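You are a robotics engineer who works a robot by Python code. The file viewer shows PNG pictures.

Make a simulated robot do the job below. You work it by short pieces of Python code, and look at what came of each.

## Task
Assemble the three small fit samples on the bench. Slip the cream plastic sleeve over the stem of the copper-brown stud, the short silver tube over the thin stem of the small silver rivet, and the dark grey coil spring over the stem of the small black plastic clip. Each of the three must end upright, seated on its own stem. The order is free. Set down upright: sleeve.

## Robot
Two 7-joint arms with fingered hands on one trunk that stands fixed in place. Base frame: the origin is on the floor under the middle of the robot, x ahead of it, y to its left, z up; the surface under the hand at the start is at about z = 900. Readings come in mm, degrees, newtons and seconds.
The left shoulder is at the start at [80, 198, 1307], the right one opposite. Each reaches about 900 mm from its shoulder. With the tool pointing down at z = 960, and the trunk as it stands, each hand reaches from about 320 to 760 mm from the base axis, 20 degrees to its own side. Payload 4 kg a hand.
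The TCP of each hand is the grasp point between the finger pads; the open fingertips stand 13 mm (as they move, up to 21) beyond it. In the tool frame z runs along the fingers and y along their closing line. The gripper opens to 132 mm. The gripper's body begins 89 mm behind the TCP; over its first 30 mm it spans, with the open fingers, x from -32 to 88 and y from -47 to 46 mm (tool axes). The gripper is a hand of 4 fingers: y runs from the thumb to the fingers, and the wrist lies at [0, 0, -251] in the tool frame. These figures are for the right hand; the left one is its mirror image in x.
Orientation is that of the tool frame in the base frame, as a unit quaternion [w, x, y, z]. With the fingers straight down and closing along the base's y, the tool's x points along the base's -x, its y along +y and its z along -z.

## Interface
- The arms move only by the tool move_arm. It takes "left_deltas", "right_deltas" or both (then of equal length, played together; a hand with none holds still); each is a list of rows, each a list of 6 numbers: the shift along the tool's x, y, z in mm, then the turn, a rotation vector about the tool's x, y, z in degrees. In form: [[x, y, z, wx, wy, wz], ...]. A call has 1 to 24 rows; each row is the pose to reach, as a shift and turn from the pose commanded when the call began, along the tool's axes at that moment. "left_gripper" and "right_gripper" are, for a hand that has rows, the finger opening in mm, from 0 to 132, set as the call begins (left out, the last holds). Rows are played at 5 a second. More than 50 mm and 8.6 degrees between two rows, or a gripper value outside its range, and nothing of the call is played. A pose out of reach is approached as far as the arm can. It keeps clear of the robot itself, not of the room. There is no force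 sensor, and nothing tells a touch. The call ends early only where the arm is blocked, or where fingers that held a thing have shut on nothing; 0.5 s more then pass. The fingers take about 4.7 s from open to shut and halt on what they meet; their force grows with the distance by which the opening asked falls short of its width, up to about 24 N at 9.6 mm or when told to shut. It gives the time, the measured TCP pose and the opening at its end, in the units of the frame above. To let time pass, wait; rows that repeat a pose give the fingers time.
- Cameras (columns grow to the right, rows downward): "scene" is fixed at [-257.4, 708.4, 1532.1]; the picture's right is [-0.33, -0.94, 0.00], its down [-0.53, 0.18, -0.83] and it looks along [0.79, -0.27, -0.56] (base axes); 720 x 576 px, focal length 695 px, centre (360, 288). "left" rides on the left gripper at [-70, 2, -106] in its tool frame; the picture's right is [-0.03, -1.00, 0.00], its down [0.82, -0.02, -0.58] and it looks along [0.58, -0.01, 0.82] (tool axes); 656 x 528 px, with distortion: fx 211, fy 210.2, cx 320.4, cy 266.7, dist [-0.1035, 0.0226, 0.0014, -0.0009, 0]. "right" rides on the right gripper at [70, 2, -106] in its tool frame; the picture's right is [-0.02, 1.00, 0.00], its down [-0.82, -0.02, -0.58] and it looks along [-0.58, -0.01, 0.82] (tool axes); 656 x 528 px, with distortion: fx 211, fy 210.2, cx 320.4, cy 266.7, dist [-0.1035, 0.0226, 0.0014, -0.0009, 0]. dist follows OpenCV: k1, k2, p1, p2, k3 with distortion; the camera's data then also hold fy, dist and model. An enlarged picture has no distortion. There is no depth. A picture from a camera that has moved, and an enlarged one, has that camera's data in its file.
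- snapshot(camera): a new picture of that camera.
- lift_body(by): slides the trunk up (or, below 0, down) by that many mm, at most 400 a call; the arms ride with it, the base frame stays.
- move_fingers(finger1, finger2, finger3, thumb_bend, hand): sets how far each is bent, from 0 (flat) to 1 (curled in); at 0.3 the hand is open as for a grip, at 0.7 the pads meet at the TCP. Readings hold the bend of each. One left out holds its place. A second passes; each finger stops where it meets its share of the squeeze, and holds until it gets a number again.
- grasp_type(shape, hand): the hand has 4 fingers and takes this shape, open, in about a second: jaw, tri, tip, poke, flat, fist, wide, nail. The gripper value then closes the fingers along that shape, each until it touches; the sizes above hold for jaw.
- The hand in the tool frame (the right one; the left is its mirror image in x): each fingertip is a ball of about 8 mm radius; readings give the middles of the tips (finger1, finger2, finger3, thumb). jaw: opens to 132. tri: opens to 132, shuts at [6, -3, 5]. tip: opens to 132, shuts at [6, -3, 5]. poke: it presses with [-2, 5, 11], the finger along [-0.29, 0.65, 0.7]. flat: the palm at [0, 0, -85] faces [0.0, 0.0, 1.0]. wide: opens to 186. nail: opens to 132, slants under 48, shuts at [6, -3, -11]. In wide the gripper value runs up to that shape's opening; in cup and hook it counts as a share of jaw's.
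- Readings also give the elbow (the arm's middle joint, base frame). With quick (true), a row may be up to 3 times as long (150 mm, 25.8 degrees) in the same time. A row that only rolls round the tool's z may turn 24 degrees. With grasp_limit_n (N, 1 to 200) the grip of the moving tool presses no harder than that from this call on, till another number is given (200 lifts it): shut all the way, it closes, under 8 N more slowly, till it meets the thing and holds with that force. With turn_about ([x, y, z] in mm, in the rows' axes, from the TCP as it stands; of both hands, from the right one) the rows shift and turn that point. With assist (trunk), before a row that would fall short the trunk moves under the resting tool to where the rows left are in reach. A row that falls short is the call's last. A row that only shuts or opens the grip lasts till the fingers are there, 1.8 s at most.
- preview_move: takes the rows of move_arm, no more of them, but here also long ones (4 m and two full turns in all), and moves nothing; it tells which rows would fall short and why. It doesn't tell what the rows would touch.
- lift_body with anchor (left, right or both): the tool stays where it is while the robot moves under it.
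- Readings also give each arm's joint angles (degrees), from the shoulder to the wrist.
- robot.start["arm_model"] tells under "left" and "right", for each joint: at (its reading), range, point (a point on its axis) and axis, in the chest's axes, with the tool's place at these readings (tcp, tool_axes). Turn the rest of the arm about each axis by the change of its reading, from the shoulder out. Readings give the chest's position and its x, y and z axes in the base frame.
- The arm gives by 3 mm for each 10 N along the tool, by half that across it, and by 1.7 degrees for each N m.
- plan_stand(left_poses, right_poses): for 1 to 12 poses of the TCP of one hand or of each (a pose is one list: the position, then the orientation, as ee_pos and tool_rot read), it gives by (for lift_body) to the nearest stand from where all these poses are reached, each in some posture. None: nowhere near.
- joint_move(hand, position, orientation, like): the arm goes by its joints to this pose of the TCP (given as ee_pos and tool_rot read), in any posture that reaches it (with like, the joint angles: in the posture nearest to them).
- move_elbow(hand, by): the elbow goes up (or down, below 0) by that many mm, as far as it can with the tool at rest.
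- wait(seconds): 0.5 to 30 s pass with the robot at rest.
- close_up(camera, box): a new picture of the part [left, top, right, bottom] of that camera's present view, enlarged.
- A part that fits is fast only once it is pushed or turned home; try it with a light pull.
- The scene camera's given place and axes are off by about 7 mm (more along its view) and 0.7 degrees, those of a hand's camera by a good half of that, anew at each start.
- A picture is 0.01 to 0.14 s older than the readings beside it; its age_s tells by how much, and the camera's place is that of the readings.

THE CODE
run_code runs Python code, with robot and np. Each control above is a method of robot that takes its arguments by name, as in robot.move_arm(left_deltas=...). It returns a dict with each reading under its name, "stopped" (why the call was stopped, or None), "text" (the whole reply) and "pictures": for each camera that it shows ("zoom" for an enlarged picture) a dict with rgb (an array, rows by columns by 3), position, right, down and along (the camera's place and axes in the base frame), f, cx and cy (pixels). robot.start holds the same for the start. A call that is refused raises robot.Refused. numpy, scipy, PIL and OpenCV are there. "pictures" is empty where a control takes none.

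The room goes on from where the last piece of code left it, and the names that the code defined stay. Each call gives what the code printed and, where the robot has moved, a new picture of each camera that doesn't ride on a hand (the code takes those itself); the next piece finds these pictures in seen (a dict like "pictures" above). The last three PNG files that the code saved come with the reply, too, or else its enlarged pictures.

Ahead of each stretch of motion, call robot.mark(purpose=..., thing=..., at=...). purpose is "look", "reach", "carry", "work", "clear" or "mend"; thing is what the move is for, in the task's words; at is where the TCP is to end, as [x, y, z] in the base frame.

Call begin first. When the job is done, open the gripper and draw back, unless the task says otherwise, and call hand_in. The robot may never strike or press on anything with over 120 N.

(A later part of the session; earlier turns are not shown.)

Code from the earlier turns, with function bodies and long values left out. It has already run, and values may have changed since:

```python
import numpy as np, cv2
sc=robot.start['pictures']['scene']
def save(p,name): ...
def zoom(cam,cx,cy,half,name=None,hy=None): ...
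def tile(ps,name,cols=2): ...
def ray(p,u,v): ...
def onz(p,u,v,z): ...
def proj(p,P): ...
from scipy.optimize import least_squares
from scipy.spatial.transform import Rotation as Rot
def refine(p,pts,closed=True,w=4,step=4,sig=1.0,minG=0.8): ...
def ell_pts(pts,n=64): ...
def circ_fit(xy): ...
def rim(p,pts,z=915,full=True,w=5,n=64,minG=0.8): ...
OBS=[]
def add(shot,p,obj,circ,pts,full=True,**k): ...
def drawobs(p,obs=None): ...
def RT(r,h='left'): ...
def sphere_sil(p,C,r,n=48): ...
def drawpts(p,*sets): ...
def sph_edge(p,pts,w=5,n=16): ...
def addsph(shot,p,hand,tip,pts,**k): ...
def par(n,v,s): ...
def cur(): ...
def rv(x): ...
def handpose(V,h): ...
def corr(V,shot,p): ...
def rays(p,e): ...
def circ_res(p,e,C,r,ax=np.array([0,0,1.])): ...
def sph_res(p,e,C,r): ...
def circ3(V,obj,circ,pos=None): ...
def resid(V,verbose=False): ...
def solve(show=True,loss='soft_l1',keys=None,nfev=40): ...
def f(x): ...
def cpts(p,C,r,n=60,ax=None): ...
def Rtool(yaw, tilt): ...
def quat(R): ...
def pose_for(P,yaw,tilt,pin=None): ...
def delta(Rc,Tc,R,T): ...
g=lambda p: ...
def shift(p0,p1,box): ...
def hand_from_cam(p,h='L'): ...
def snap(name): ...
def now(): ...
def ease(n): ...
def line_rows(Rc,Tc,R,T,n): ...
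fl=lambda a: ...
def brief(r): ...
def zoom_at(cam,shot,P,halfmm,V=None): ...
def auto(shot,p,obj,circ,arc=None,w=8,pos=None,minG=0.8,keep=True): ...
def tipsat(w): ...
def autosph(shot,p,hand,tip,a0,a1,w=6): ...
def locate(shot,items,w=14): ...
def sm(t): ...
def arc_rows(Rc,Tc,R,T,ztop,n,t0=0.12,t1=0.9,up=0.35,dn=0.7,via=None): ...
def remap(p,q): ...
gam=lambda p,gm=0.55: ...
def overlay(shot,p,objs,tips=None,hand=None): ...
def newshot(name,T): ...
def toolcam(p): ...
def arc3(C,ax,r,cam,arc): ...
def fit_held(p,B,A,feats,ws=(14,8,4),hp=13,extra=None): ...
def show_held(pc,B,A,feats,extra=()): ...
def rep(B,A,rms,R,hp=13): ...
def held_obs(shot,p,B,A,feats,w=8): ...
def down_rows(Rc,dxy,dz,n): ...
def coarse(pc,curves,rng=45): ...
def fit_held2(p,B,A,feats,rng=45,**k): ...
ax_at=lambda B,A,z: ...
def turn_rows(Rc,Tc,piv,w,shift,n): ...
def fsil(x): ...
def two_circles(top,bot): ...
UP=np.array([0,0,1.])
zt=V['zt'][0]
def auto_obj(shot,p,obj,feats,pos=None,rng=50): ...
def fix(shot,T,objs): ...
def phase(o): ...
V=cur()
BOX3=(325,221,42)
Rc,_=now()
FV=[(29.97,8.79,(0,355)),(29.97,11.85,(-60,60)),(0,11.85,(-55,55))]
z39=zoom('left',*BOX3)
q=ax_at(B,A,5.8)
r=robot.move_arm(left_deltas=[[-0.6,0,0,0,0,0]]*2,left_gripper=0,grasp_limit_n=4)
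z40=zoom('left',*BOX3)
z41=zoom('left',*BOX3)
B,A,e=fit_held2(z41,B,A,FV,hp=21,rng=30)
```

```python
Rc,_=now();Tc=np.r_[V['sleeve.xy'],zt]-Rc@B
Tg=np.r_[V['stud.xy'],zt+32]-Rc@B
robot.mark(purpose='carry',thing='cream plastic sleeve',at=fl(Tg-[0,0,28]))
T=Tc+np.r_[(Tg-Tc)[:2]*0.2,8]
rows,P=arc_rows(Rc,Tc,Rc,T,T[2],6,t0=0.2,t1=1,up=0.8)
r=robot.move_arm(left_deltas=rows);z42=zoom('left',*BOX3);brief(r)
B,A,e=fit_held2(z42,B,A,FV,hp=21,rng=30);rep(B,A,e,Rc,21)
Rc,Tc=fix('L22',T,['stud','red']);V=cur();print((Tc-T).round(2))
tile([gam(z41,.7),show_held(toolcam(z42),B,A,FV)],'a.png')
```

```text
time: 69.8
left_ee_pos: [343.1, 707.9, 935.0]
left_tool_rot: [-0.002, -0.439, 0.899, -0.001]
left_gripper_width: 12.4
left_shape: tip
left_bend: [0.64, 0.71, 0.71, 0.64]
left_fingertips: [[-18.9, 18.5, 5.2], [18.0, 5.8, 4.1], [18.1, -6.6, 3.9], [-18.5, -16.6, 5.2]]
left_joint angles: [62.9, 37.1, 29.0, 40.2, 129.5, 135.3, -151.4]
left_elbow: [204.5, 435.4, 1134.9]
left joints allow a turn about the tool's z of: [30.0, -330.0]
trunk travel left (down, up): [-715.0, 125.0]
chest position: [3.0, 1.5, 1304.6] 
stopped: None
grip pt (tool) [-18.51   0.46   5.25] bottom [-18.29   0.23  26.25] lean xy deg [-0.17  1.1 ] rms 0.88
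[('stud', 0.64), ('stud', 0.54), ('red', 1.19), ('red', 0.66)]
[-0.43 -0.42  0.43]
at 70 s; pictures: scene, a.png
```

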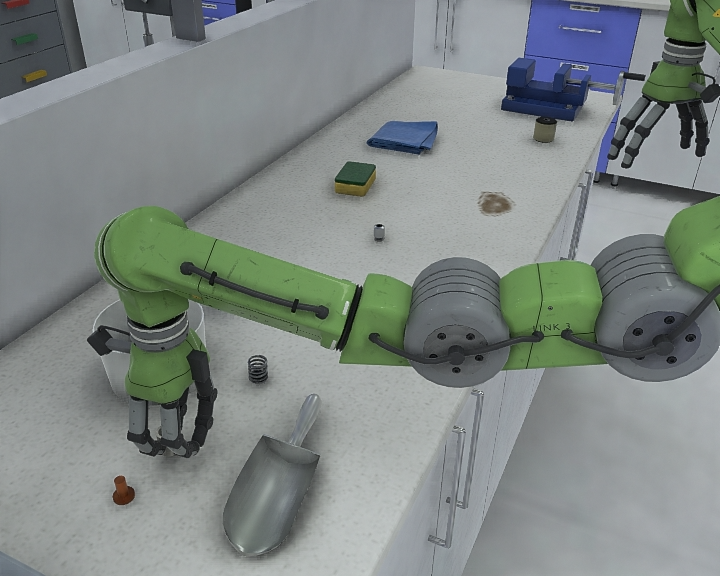

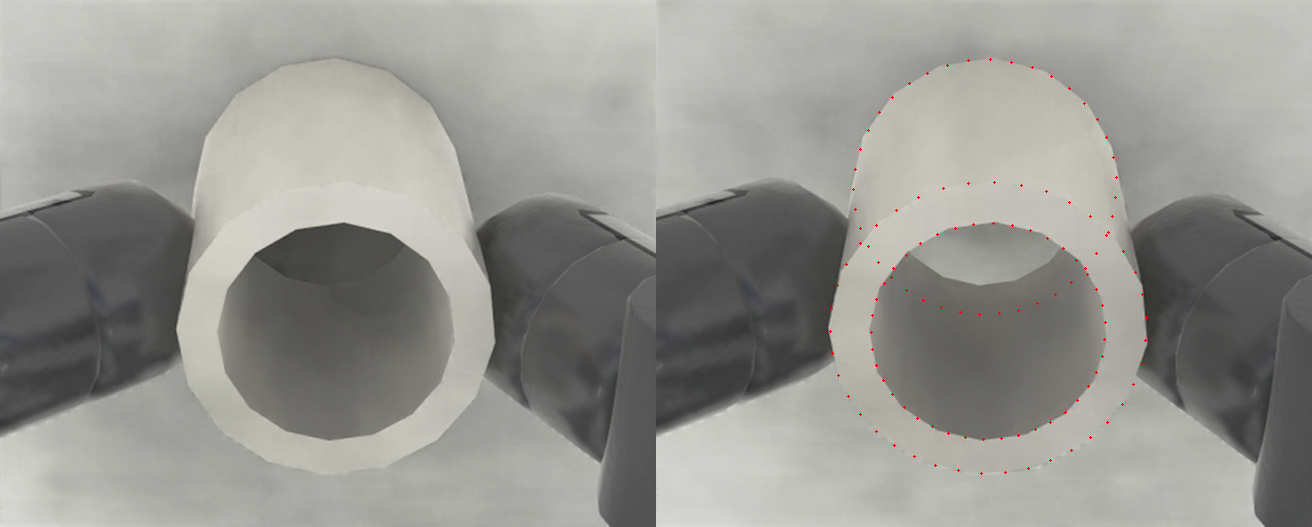

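```python
Aw2=Rc@A;ax=np.cross(Aw2,UP);Rn=Rot.from_rotvec(ax*0.8).as_matrix()@Rc
T=np.r_[V['stud.xy'],zt+32]-Rn@B
rows,P=arc_rows(Rc,Tc,Rn,T,T[2]+3,10,t0=0.1,t1=0.95,up=0.5,dn=0.7);print((P+Rc@B-[*V['stud.xy'],zt]).round(1))
r=robot.move_arm(left_deltas=rows);z43=zoom('left',*BOX3);brief(r)
Rc,_=now();B,A,e=fit_held2(z43,B,A,FV,hp=21,rng=30);rep(B,A,e,Rc,21)
newshot('L23',T);Rc,Tc=handpose(cur(),'L23')
z44=zoom('left',325,200,36);s44=zoom_at('scene','L17',[*V['stud.xy'],zt+28],45)
save(overlay('L23',z44,['stud']),'a.png');pc=corr(V,'S',s44);save(show_held(pc,Tc+Rc@B,Rc@A,FV,[cpts(pc,*circ3(V,'stud','top'))]),'b.png')
```

```text
[[ 47.  -56.8  11.1]
 [ 45.2 -54.7  17.7]
 [ 40.4 -48.9  25.5]
 [ 33.6 -40.7  32. ]
 [ 25.6 -31.1  34.8]
 [ 17.4 -21.2  34.8]
 [  9.8 -12.2  34.8]
 [  3.9  -5.   34. ]
 [  0.5  -1.   32.6]
 [  0.   -0.4  31.8]]
time: 72.1
left_ee_pos: [295.6, 764.0, 957.6]
left_tool_rot: [0.001, -0.439, 0.899, 0.005]
left_gripper_width: 12.4
left_shape: tip
left_bend: [0.64, 0.71, 0.71, 0.64]
left_fingertips: [[-18.9, 18.5, 5.2], [18.0, 5.8, 4.1], [18.1, -6.6, 3.9], [-18.5, -16.6, 5.2]]
left_joint angles: [69.2, 48.6, 22.1, 33.3, 133.0, 129.6, -154.0]
left_elbow: [183.3, 475.2, 1174.5]
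left joints allow a turn about the tool's z of: [20.0, -330.0]
trunk travel left (down, up): [-715.0, 125.0]
chest position: [2.9, 1.9, 1304.6] 
stopped: None
grip pt (tool) [-18.53   0.47   5.24] bottom [-18.31   0.22  26.23] lean xy deg [-0.26  0.3 ] rms 0.96
at 72 s; pictures: scene, a.png, b.png
```

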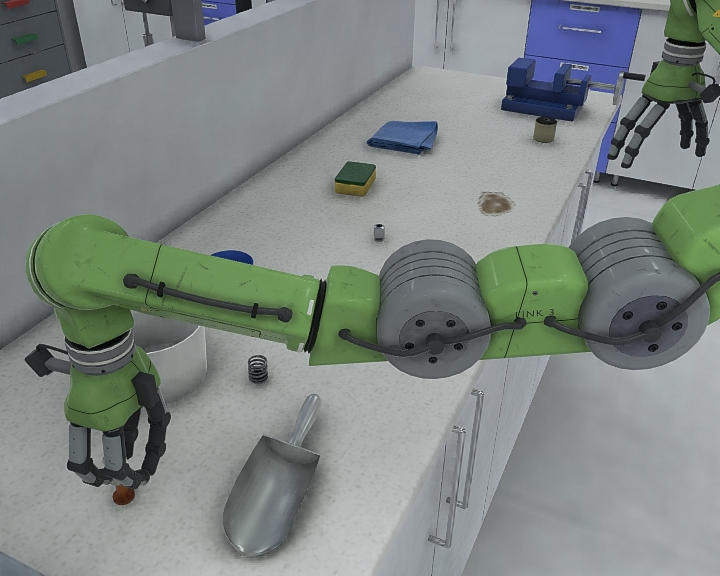

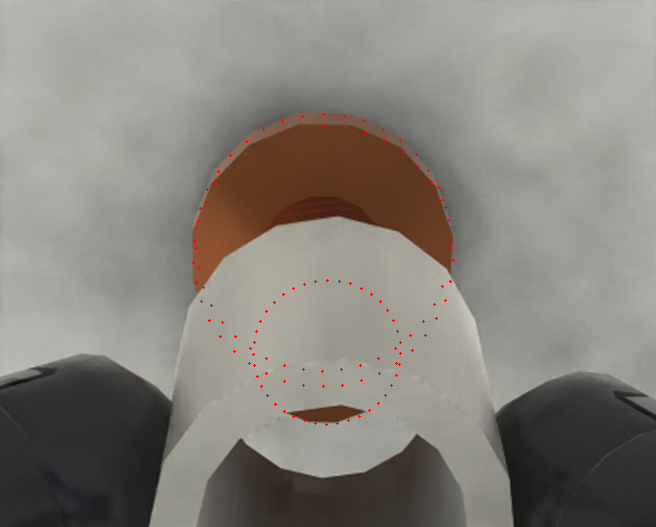

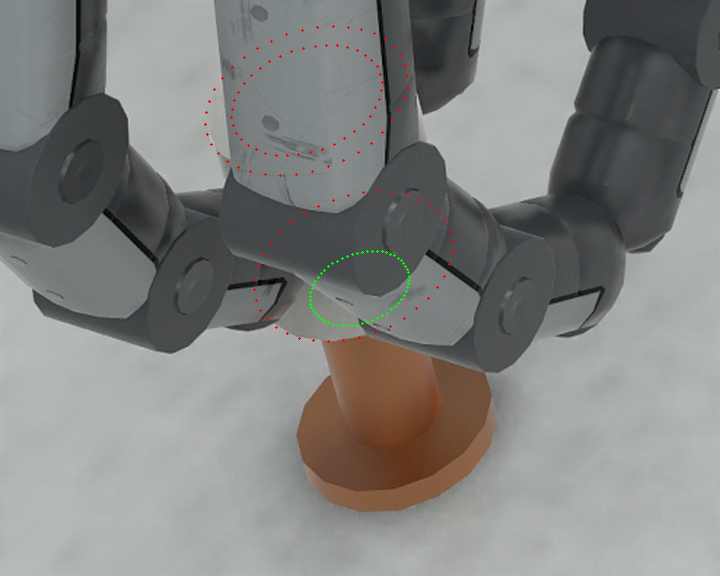

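```python
auto('L23',z44,'stud','ftop',(-85,85),w=5);auto('L23',z44,'stud','fbot',(-50,50),w=5)
held_obs('L23',s44,B,A,[(0,11.85,(-35,10))],w=6)
V=solve(False,keys=['nL23']);Rc,Tc=handpose(V,'L23');off=Tc+Rc@B-[*V['stud.xy'],zt];print('sleeve bottom rel stud',off.round(2))
if np.linalg.norm(off[:2])<1.8:
    dz=16.5-off[2];T=Tc+np.r_[-off[:2]*0.6,dz]
    r=robot.move_arm(left_deltas=down_rows(Rc,-off[:2]*0.6,dz,6));z45=zoom('left',*BOX3);brief(r)
    B,A,e=fit_held2(z45,B,A,FV,hp=21,rng=30);rep(B,A,e,Rc,21)
    newshot('L24',T);Rc,Tc=handpose(cur(),'L24')
    z46=zoom('left',325,200,36);s46=zoom_at('scene','L17',[*V['stud.xy'],zt+20],45)
    save(overlay('L24',z46,['stud']),'a.png');pc=corr(V,'S',s46);save(show_held(pc,Tc+Rc@B,Rc@A,FV,[cpts(pc,*circ3(V,'stud','fbot'))]),'b.png')
```

```text
sleeve bottom rel stud [ 0.1  -0.21 32.07]
time: 73.8
left_ee_pos: [296.3, 764.4, 941.8]
left_tool_rot: [0.002, -0.439, 0.899, 0.006]
left_gripper_width: 12.3
left_shape: tip
left_bend: [0.64, 0.71, 0.71, 0.64]
left_fingertips: [[-17.9, 17.1, 5.1], [18.0, 5.8, 4.1], [18.1, -6.6, 3.9], [-18.5, -16.6, 5.2]]
left_joint angles: [69.1, 48.4, 20.1, 33.8, 134.8, 126.8, -152.2]
left_elbow: [186.1, 471.9, 1165.3]
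left joints allow a turn about the tool's z of: [20.0, -320.0]
trunk travel left (down, up): [-715.0, 125.0]
chest position: [3.0, 1.8, 1304.6] 
stopped: None
grip pt (tool) [-18.53   0.4    5.3 ] bottom [-18.36   0.15  26.3 ] lean xy deg [-0.35  0.21] rms 0.81
at 74 s; pictures: scene, a.png, b.png
```

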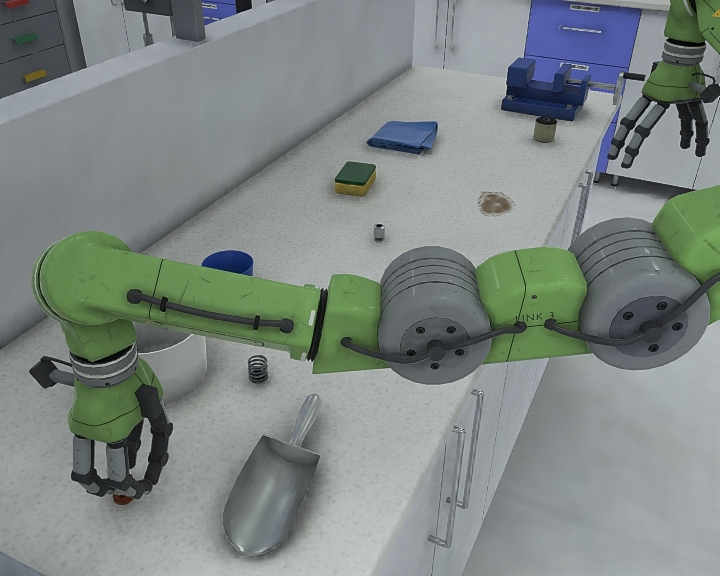

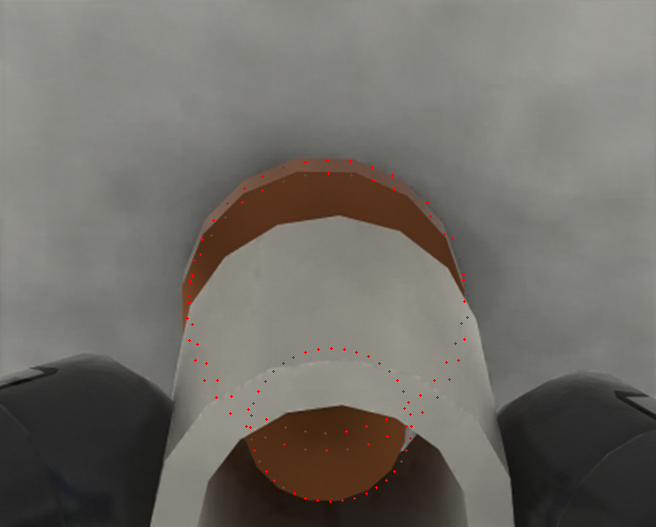

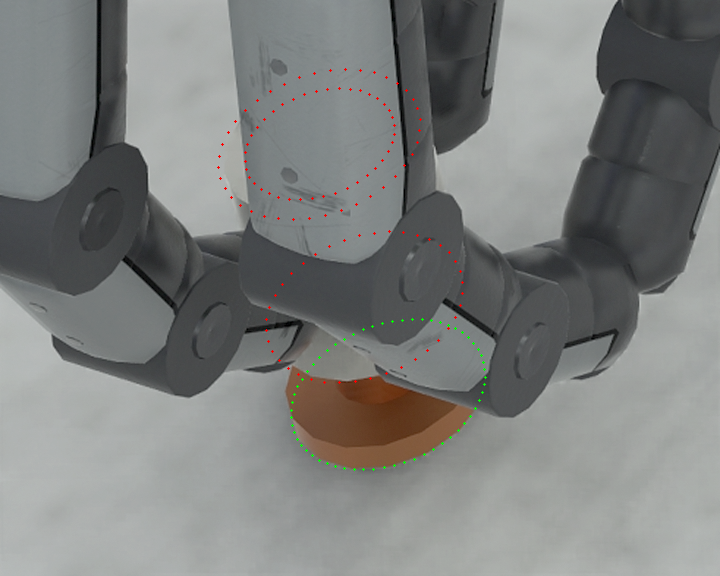

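```python
def stud_from_scene(p,arc=(-60,40)):
    o=auto('S',p,'stud','fbot',arc,w=7,keep=False);o2=auto('S',p,'stud','ftop',(-100,arc[1]),w=7,keep=False);pc=corr(V,'S',p)
    s=least_squares(lambda x:np.r_[circ_res(pc,o['e'],np.r_[x,zt],11.82),circ_res(pc,o2['e'],np.r_[x,zt+4.05],11.82)],V['stud.xy'],loss='soft_l1');return s.x,np.sqrt((s.fun**2).mean())
for p in(s44,s46,zoom_at('scene','L17',[*V['stud.xy'],zt+20],45)):
    x,e=stud_from_scene(p);print((x-V['stud.xy']).round(2),e)
par('stud2.xy',x,0.05)
auto('L24',z46,'stud','ftop',(-85,85),w=6,pos='stud2');auto('L24',z46,'stud','fbot',(-50,50),w=5,pos='stud2');auto('L24',z46,'stud','top',(110,250),w=6,pos='stud2')
held_obs('L24',s46,B,A,[(0,11.85,(-35,10))],w=6)
V=solve(False,keys=['nL24']);Rc,Tc=handpose(V,'L24');off=Tc+Rc@B-[*V['stud2.xy'],zt];print('sleeve bottom rel stud',off.round(2),(Tc-T).round(2))
```

```text
[0.02 0.02] 0.461222296218736
[ 0.17 -0.16] 0.49461465658208237
[ 0.17 -0.16] 0.5090831962253235
sleeve bottom rel stud [ 0.24 -0.42 16.16] [ 0.37 -0.54 -0.26]
at 74 s; pictures: 332_zoom.png
```

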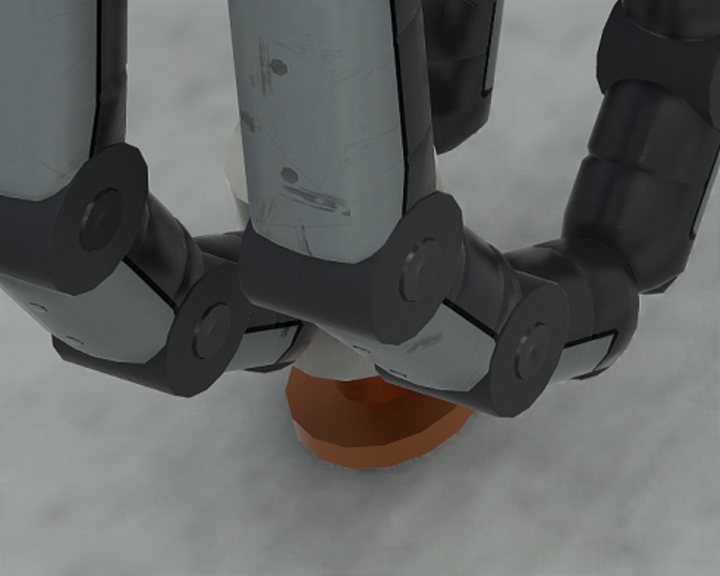

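```python
def measure_sleeve(shot,T):
    global B,A,V
    za=zoom('left',*BOX3);zb=zoom('left',325,200,36);s=zoom_at('scene','L17',[*V['stud.xy'],zt+20],45)
    newshot(shot,T);Rc,Tc=handpose(cur(),shot)
    B,A,e=fit_held2(za,B,A,FV,hp=21,rng=30);rep(B,A,e,Rc,21)
    x,e=stud_from_scene(s,(-60,20));print('stud moved',(x-V['stud.xy']).round(2),round(e,2));pos='stud'+shot[1:];par(pos+'.xy',x,0.05)
    auto_obj(shot,za,'stud',[('top',(110,250)),('ftop',(-50,50)),('fbot',(-40,40))],pos=pos,rng=25)
    OBS[:]=[o for o in OBS if len(o['e'])>2]
    V=solve(False,keys=['n'+shot])
    held_obs(shot,s,B,A,[(0,11.85,(-35,10))],w=9)
    V=solve(False,keys=['n'+shot]);Rc,Tc=handpose(V,shot);off=Tc+Rc@B-[*x,zt];print('sleeve bottom rel stud',off.round(2),'hand - cmd',(Tc-T).round(2))
    save(overlay(shot,za,[pos]),'a.png');pc=corr(V,'S',s);save(show_held(pc,Tc+Rc@B,Rc@A,FV,[cpts(pc,*circ3(V,'stud','fbot',pos))]),'b.png')
    return Rc,Tc,off
T=Tc+np.r_[-off[:2],-4]
robot.mark(purpose='work',thing='cream plastic sleeve',at=fl(T))
r=robot.move_arm(left_deltas=down_rows(Rc,-off[:2],-4,3));brief(r)
Rc,Tc,off=measure_sleeve('L25',T)
```

```text
time: 75.0
left_ee_pos: [297.0, 764.5, 938.8]
left_tool_rot: [0.003, -0.439, 0.899, 0.005]
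left_gripper_width: 12.7
left_shape: tip
left_bend: [0.64, 0.71, 0.71, 0.64]
left_fingertips: [[-17.9, 17.1, 5.1], [18.0, 5.8, 4.1], [18.1, -6.6, 3.9], [-18.5, -16.6, 5.2]]
left_joint angles: [69.1, 48.5, 19.5, 33.8, 135.2, 126.1, -151.7]
left_elbow: [184.9, 474.6, 1163.6]
left joints allow a turn about the tool's z of: [20.0, -320.0]
trunk travel left (down, up): [-715.0, 125.0]
chest position: [2.8, 1.6, 1304.7] 
stopped: None
grip pt (tool) [-18.51   0.32   4.99] bottom [-18.04   0.36  25.99] lean xy deg [0.85 0.25] rms 0.9
stud moved [ 0.52 -0.49] 0.46
sleeve bottom rel stud [ 0.02 -0.04 13.59] hand - cmd [ 0.7  -0.25  1.1 ]
at 75 s; pictures: scene, a.png, b.png
```

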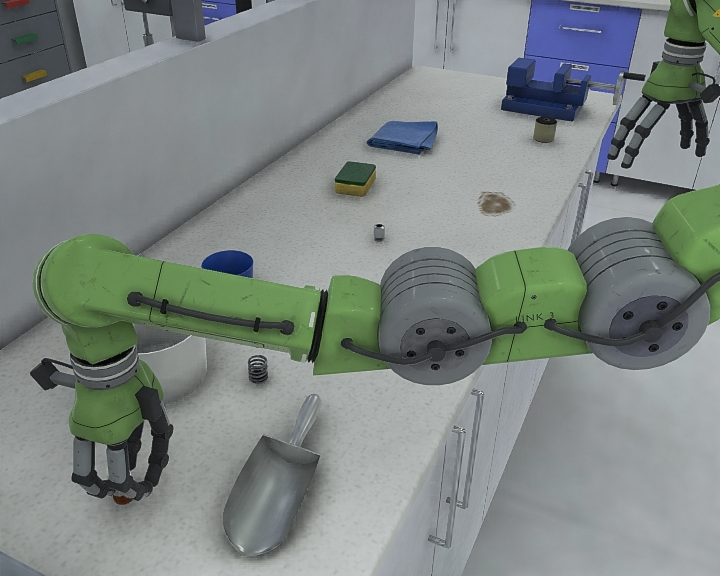

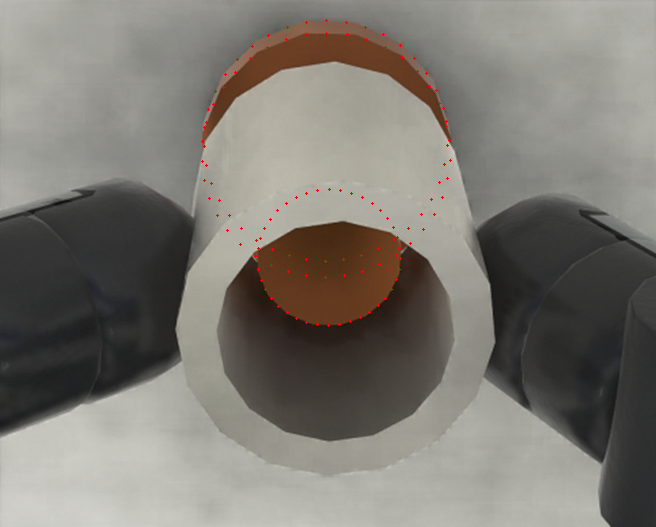

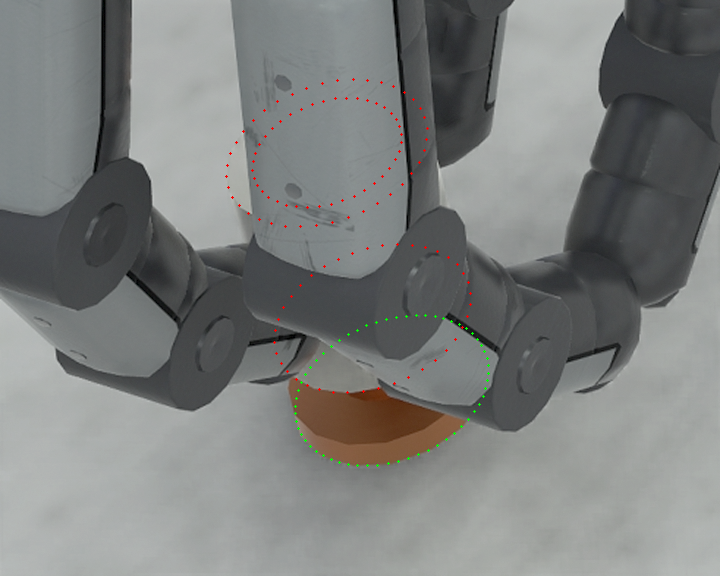

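```python
T=Tc+[0,0,36]
robot.mark(purpose='clear',thing='cream plastic sleeve',at=fl(T))
r=robot.move_arm(left_deltas=[[0]*6]+line_rows(Rc,Tc,Rc,T,5),left_gripper=42);brief(r)
newshot('L26',T-[0,0,1]);Rc,Tc=handpose(cur(),'L26')
z47=zoom('left',325,205,42);s47=zoom_at('scene','L17',[*V['stud.xy'],zt+20],45)
B,A,e=fit_held2(z47,B+Rc.T@[0,0,-35],A,FV,hp=21,rng=40);rep(B,A,e,Rc,21)
save(show_held(toolcam(z47),B,A,FV),'a.png');save(show_held(corr(V,'S',s47),np.r_[V['stud25.xy'],zt+13.6],UP,FV),'b.png')
```

```text
time: 77.6
left_ee_pos: [296.9, 765.6, 975.2]
left_tool_rot: [0.002, -0.439, 0.899, 0.005]
left_gripper_width: 42.7
left_shape: tip
left_bend: [0.57, 0.58, 0.58, 0.57]
left_fingertips: [[-18.0, 29.7, 5.3], [18.7, 29.3, 4.4], [18.5, -28.6, 5.2], [-18.2, -29.1, 5.0]]
left_joint angles: [69.1, 49.1, 24.1, 32.3, 131.4, 132.1, -155.6]
left_elbow: [183.0, 474.8, 1181.4]
left joints allow a turn about the tool's z of: [20.0, -330.0]
trunk travel left (down, up): [-715.0, 125.0]
chest position: [2.9, 1.7, 1304.6] 
stopped: None
grip pt (tool) [-17.53  -0.56  40.05] bottom [-16.93  -0.45  61.04] lean xy deg [1.24 0.47] rms 0.8
at 78 s; pictures: scene, a.png, b.png
```

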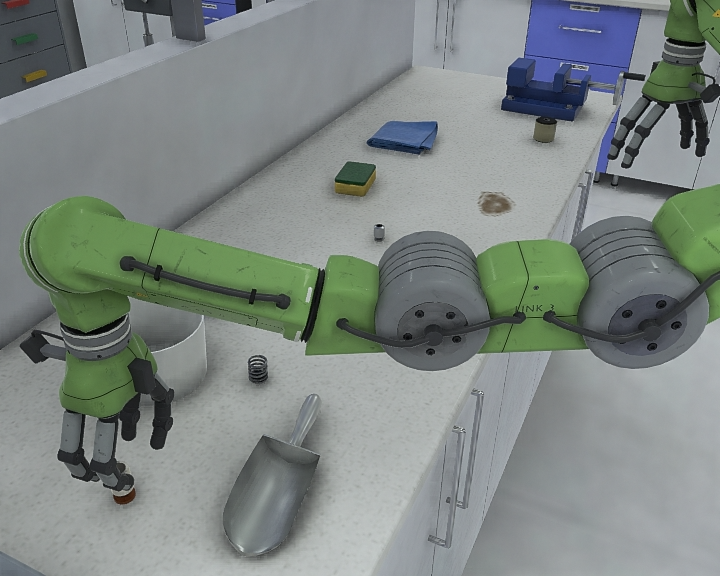

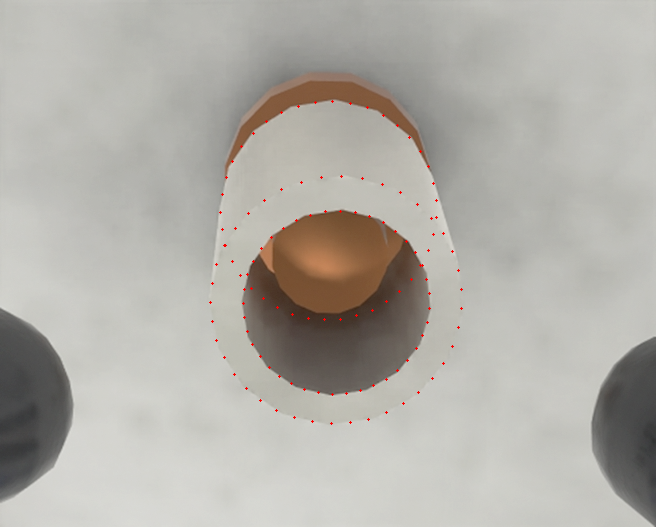

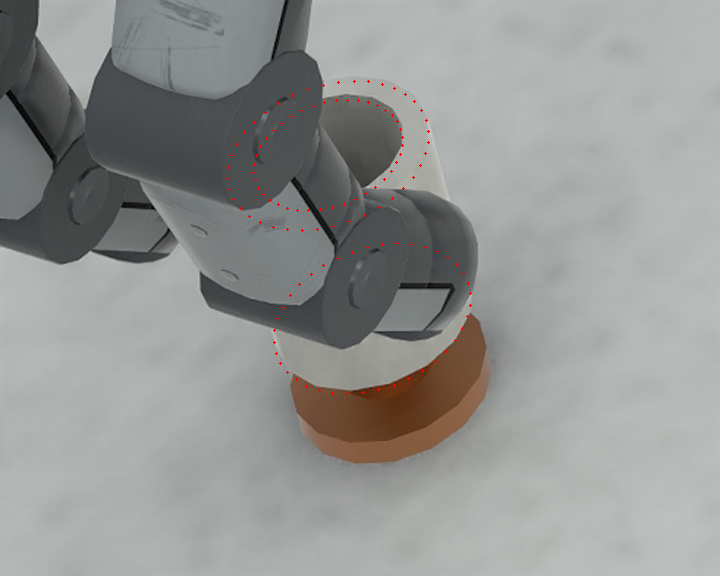

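```python
T=np.array([262,668,1050.])
robot.mark(purpose='clear',thing='cream plastic sleeve',at=fl(T))
rows,P=arc_rows(Rc,Tc,Rc,T,T[2],9,t0=0.15,t1=1,up=0.85)
r=robot.move_arm(left_deltas=rows,left_gripper=90);brief(r)
f1=zoom('scene',122,484,30);f2=zoom('scene',258,369,30);f3=zoom('scene',379,232,20)
tile([f1,f2,f3],'a.png',3)
newshot('L27',T)
tile([zoom_at('left','L27',[*V['stud.xy'],zt+20],45),zoom_at('left','L27',[*V['clip.xy'],zt+15],45)],'b.png')
fin=robot.snapshot(camera='scene')['pictures']['scene'];tile([sc,fin],'c.png')
```

```text
time: 79.8
left_ee_pos: [262.4, 670.8, 1050.3]
left_tool_rot: [0.003, -0.439, 0.899, 0.005]
left_gripper_width: 86.8
left_shape: tip
left_bend: [0.43, 0.43, 0.43, 0.44]
left_fingertips: [[-17.2, 52.7, 6.6], [18.1, 52.9, 4.8], [17.6, -52.6, 5.0], [-18.2, -53.3, 5.3]]
left_joint angles: [69.2, 16.7, 79.6, 20.1, 113.3, 155.4, -173.8]
left_elbow: [155.6, 394.2, 1198.2]
left joints allow a turn about the tool's z of: [10.0, -350.0]
trunk travel left (down, up): [-715.0, 125.0]
chest position: [2.7, 1.1, 1304.6] 
stopped: None
at 80 s; pictures: scene, b.png, c.png
```

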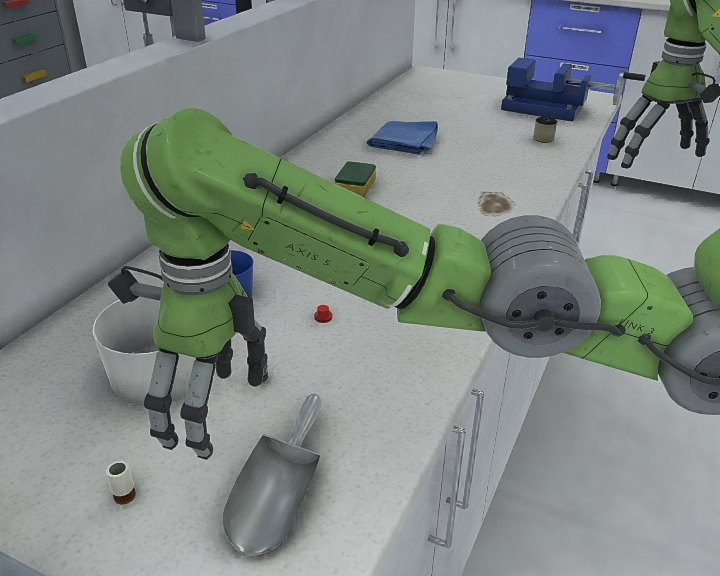

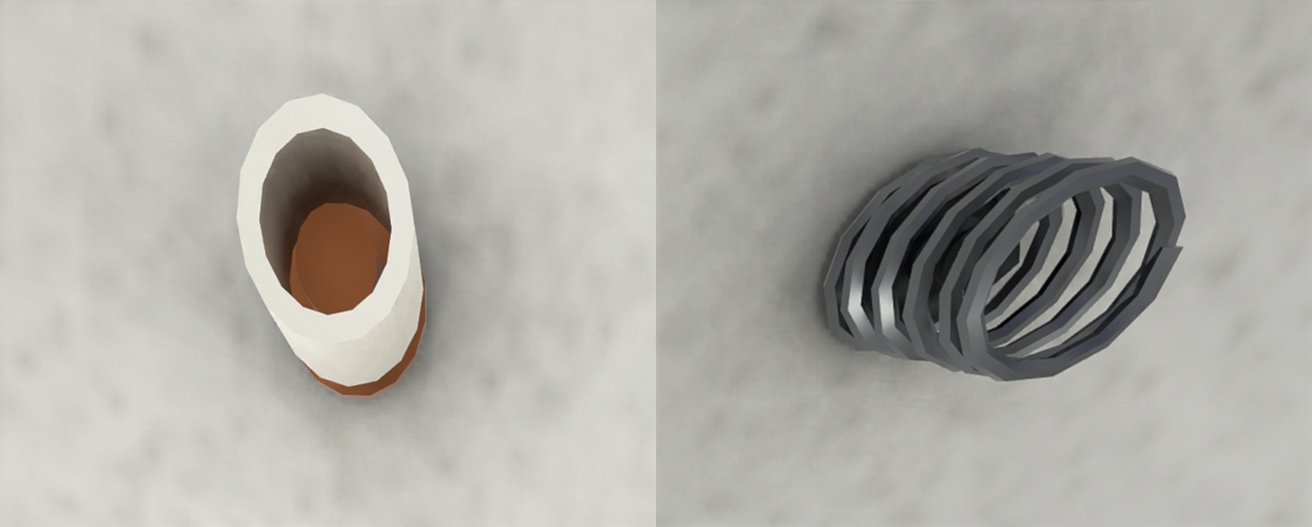

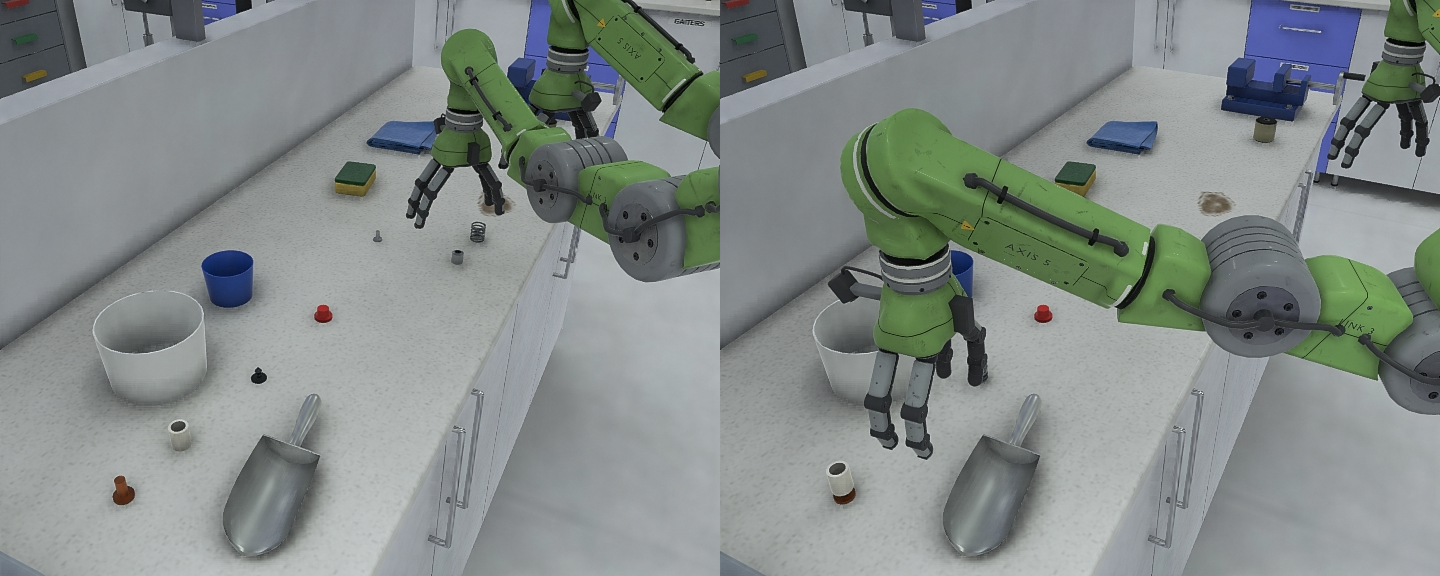

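```python
save(zoom('right',577,275,14),'a.png')
f1=zoom('scene',122,484,32);pc=corr(V,'S',f1)
save(show_held(pc,np.r_[V['stud25.xy'],zt+13.6],UP,FV),'b.png')
```

```text
at 80 s; pictures: a.png, b.png
```

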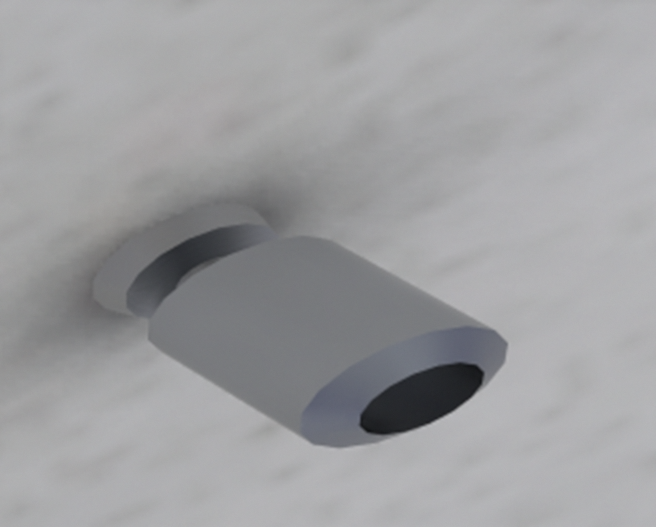

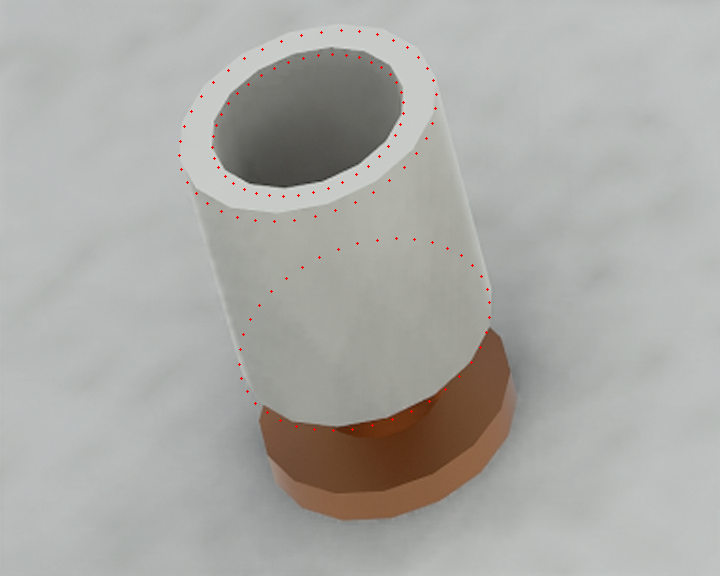

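Request:
hand_in()

```text
Handed in.
```

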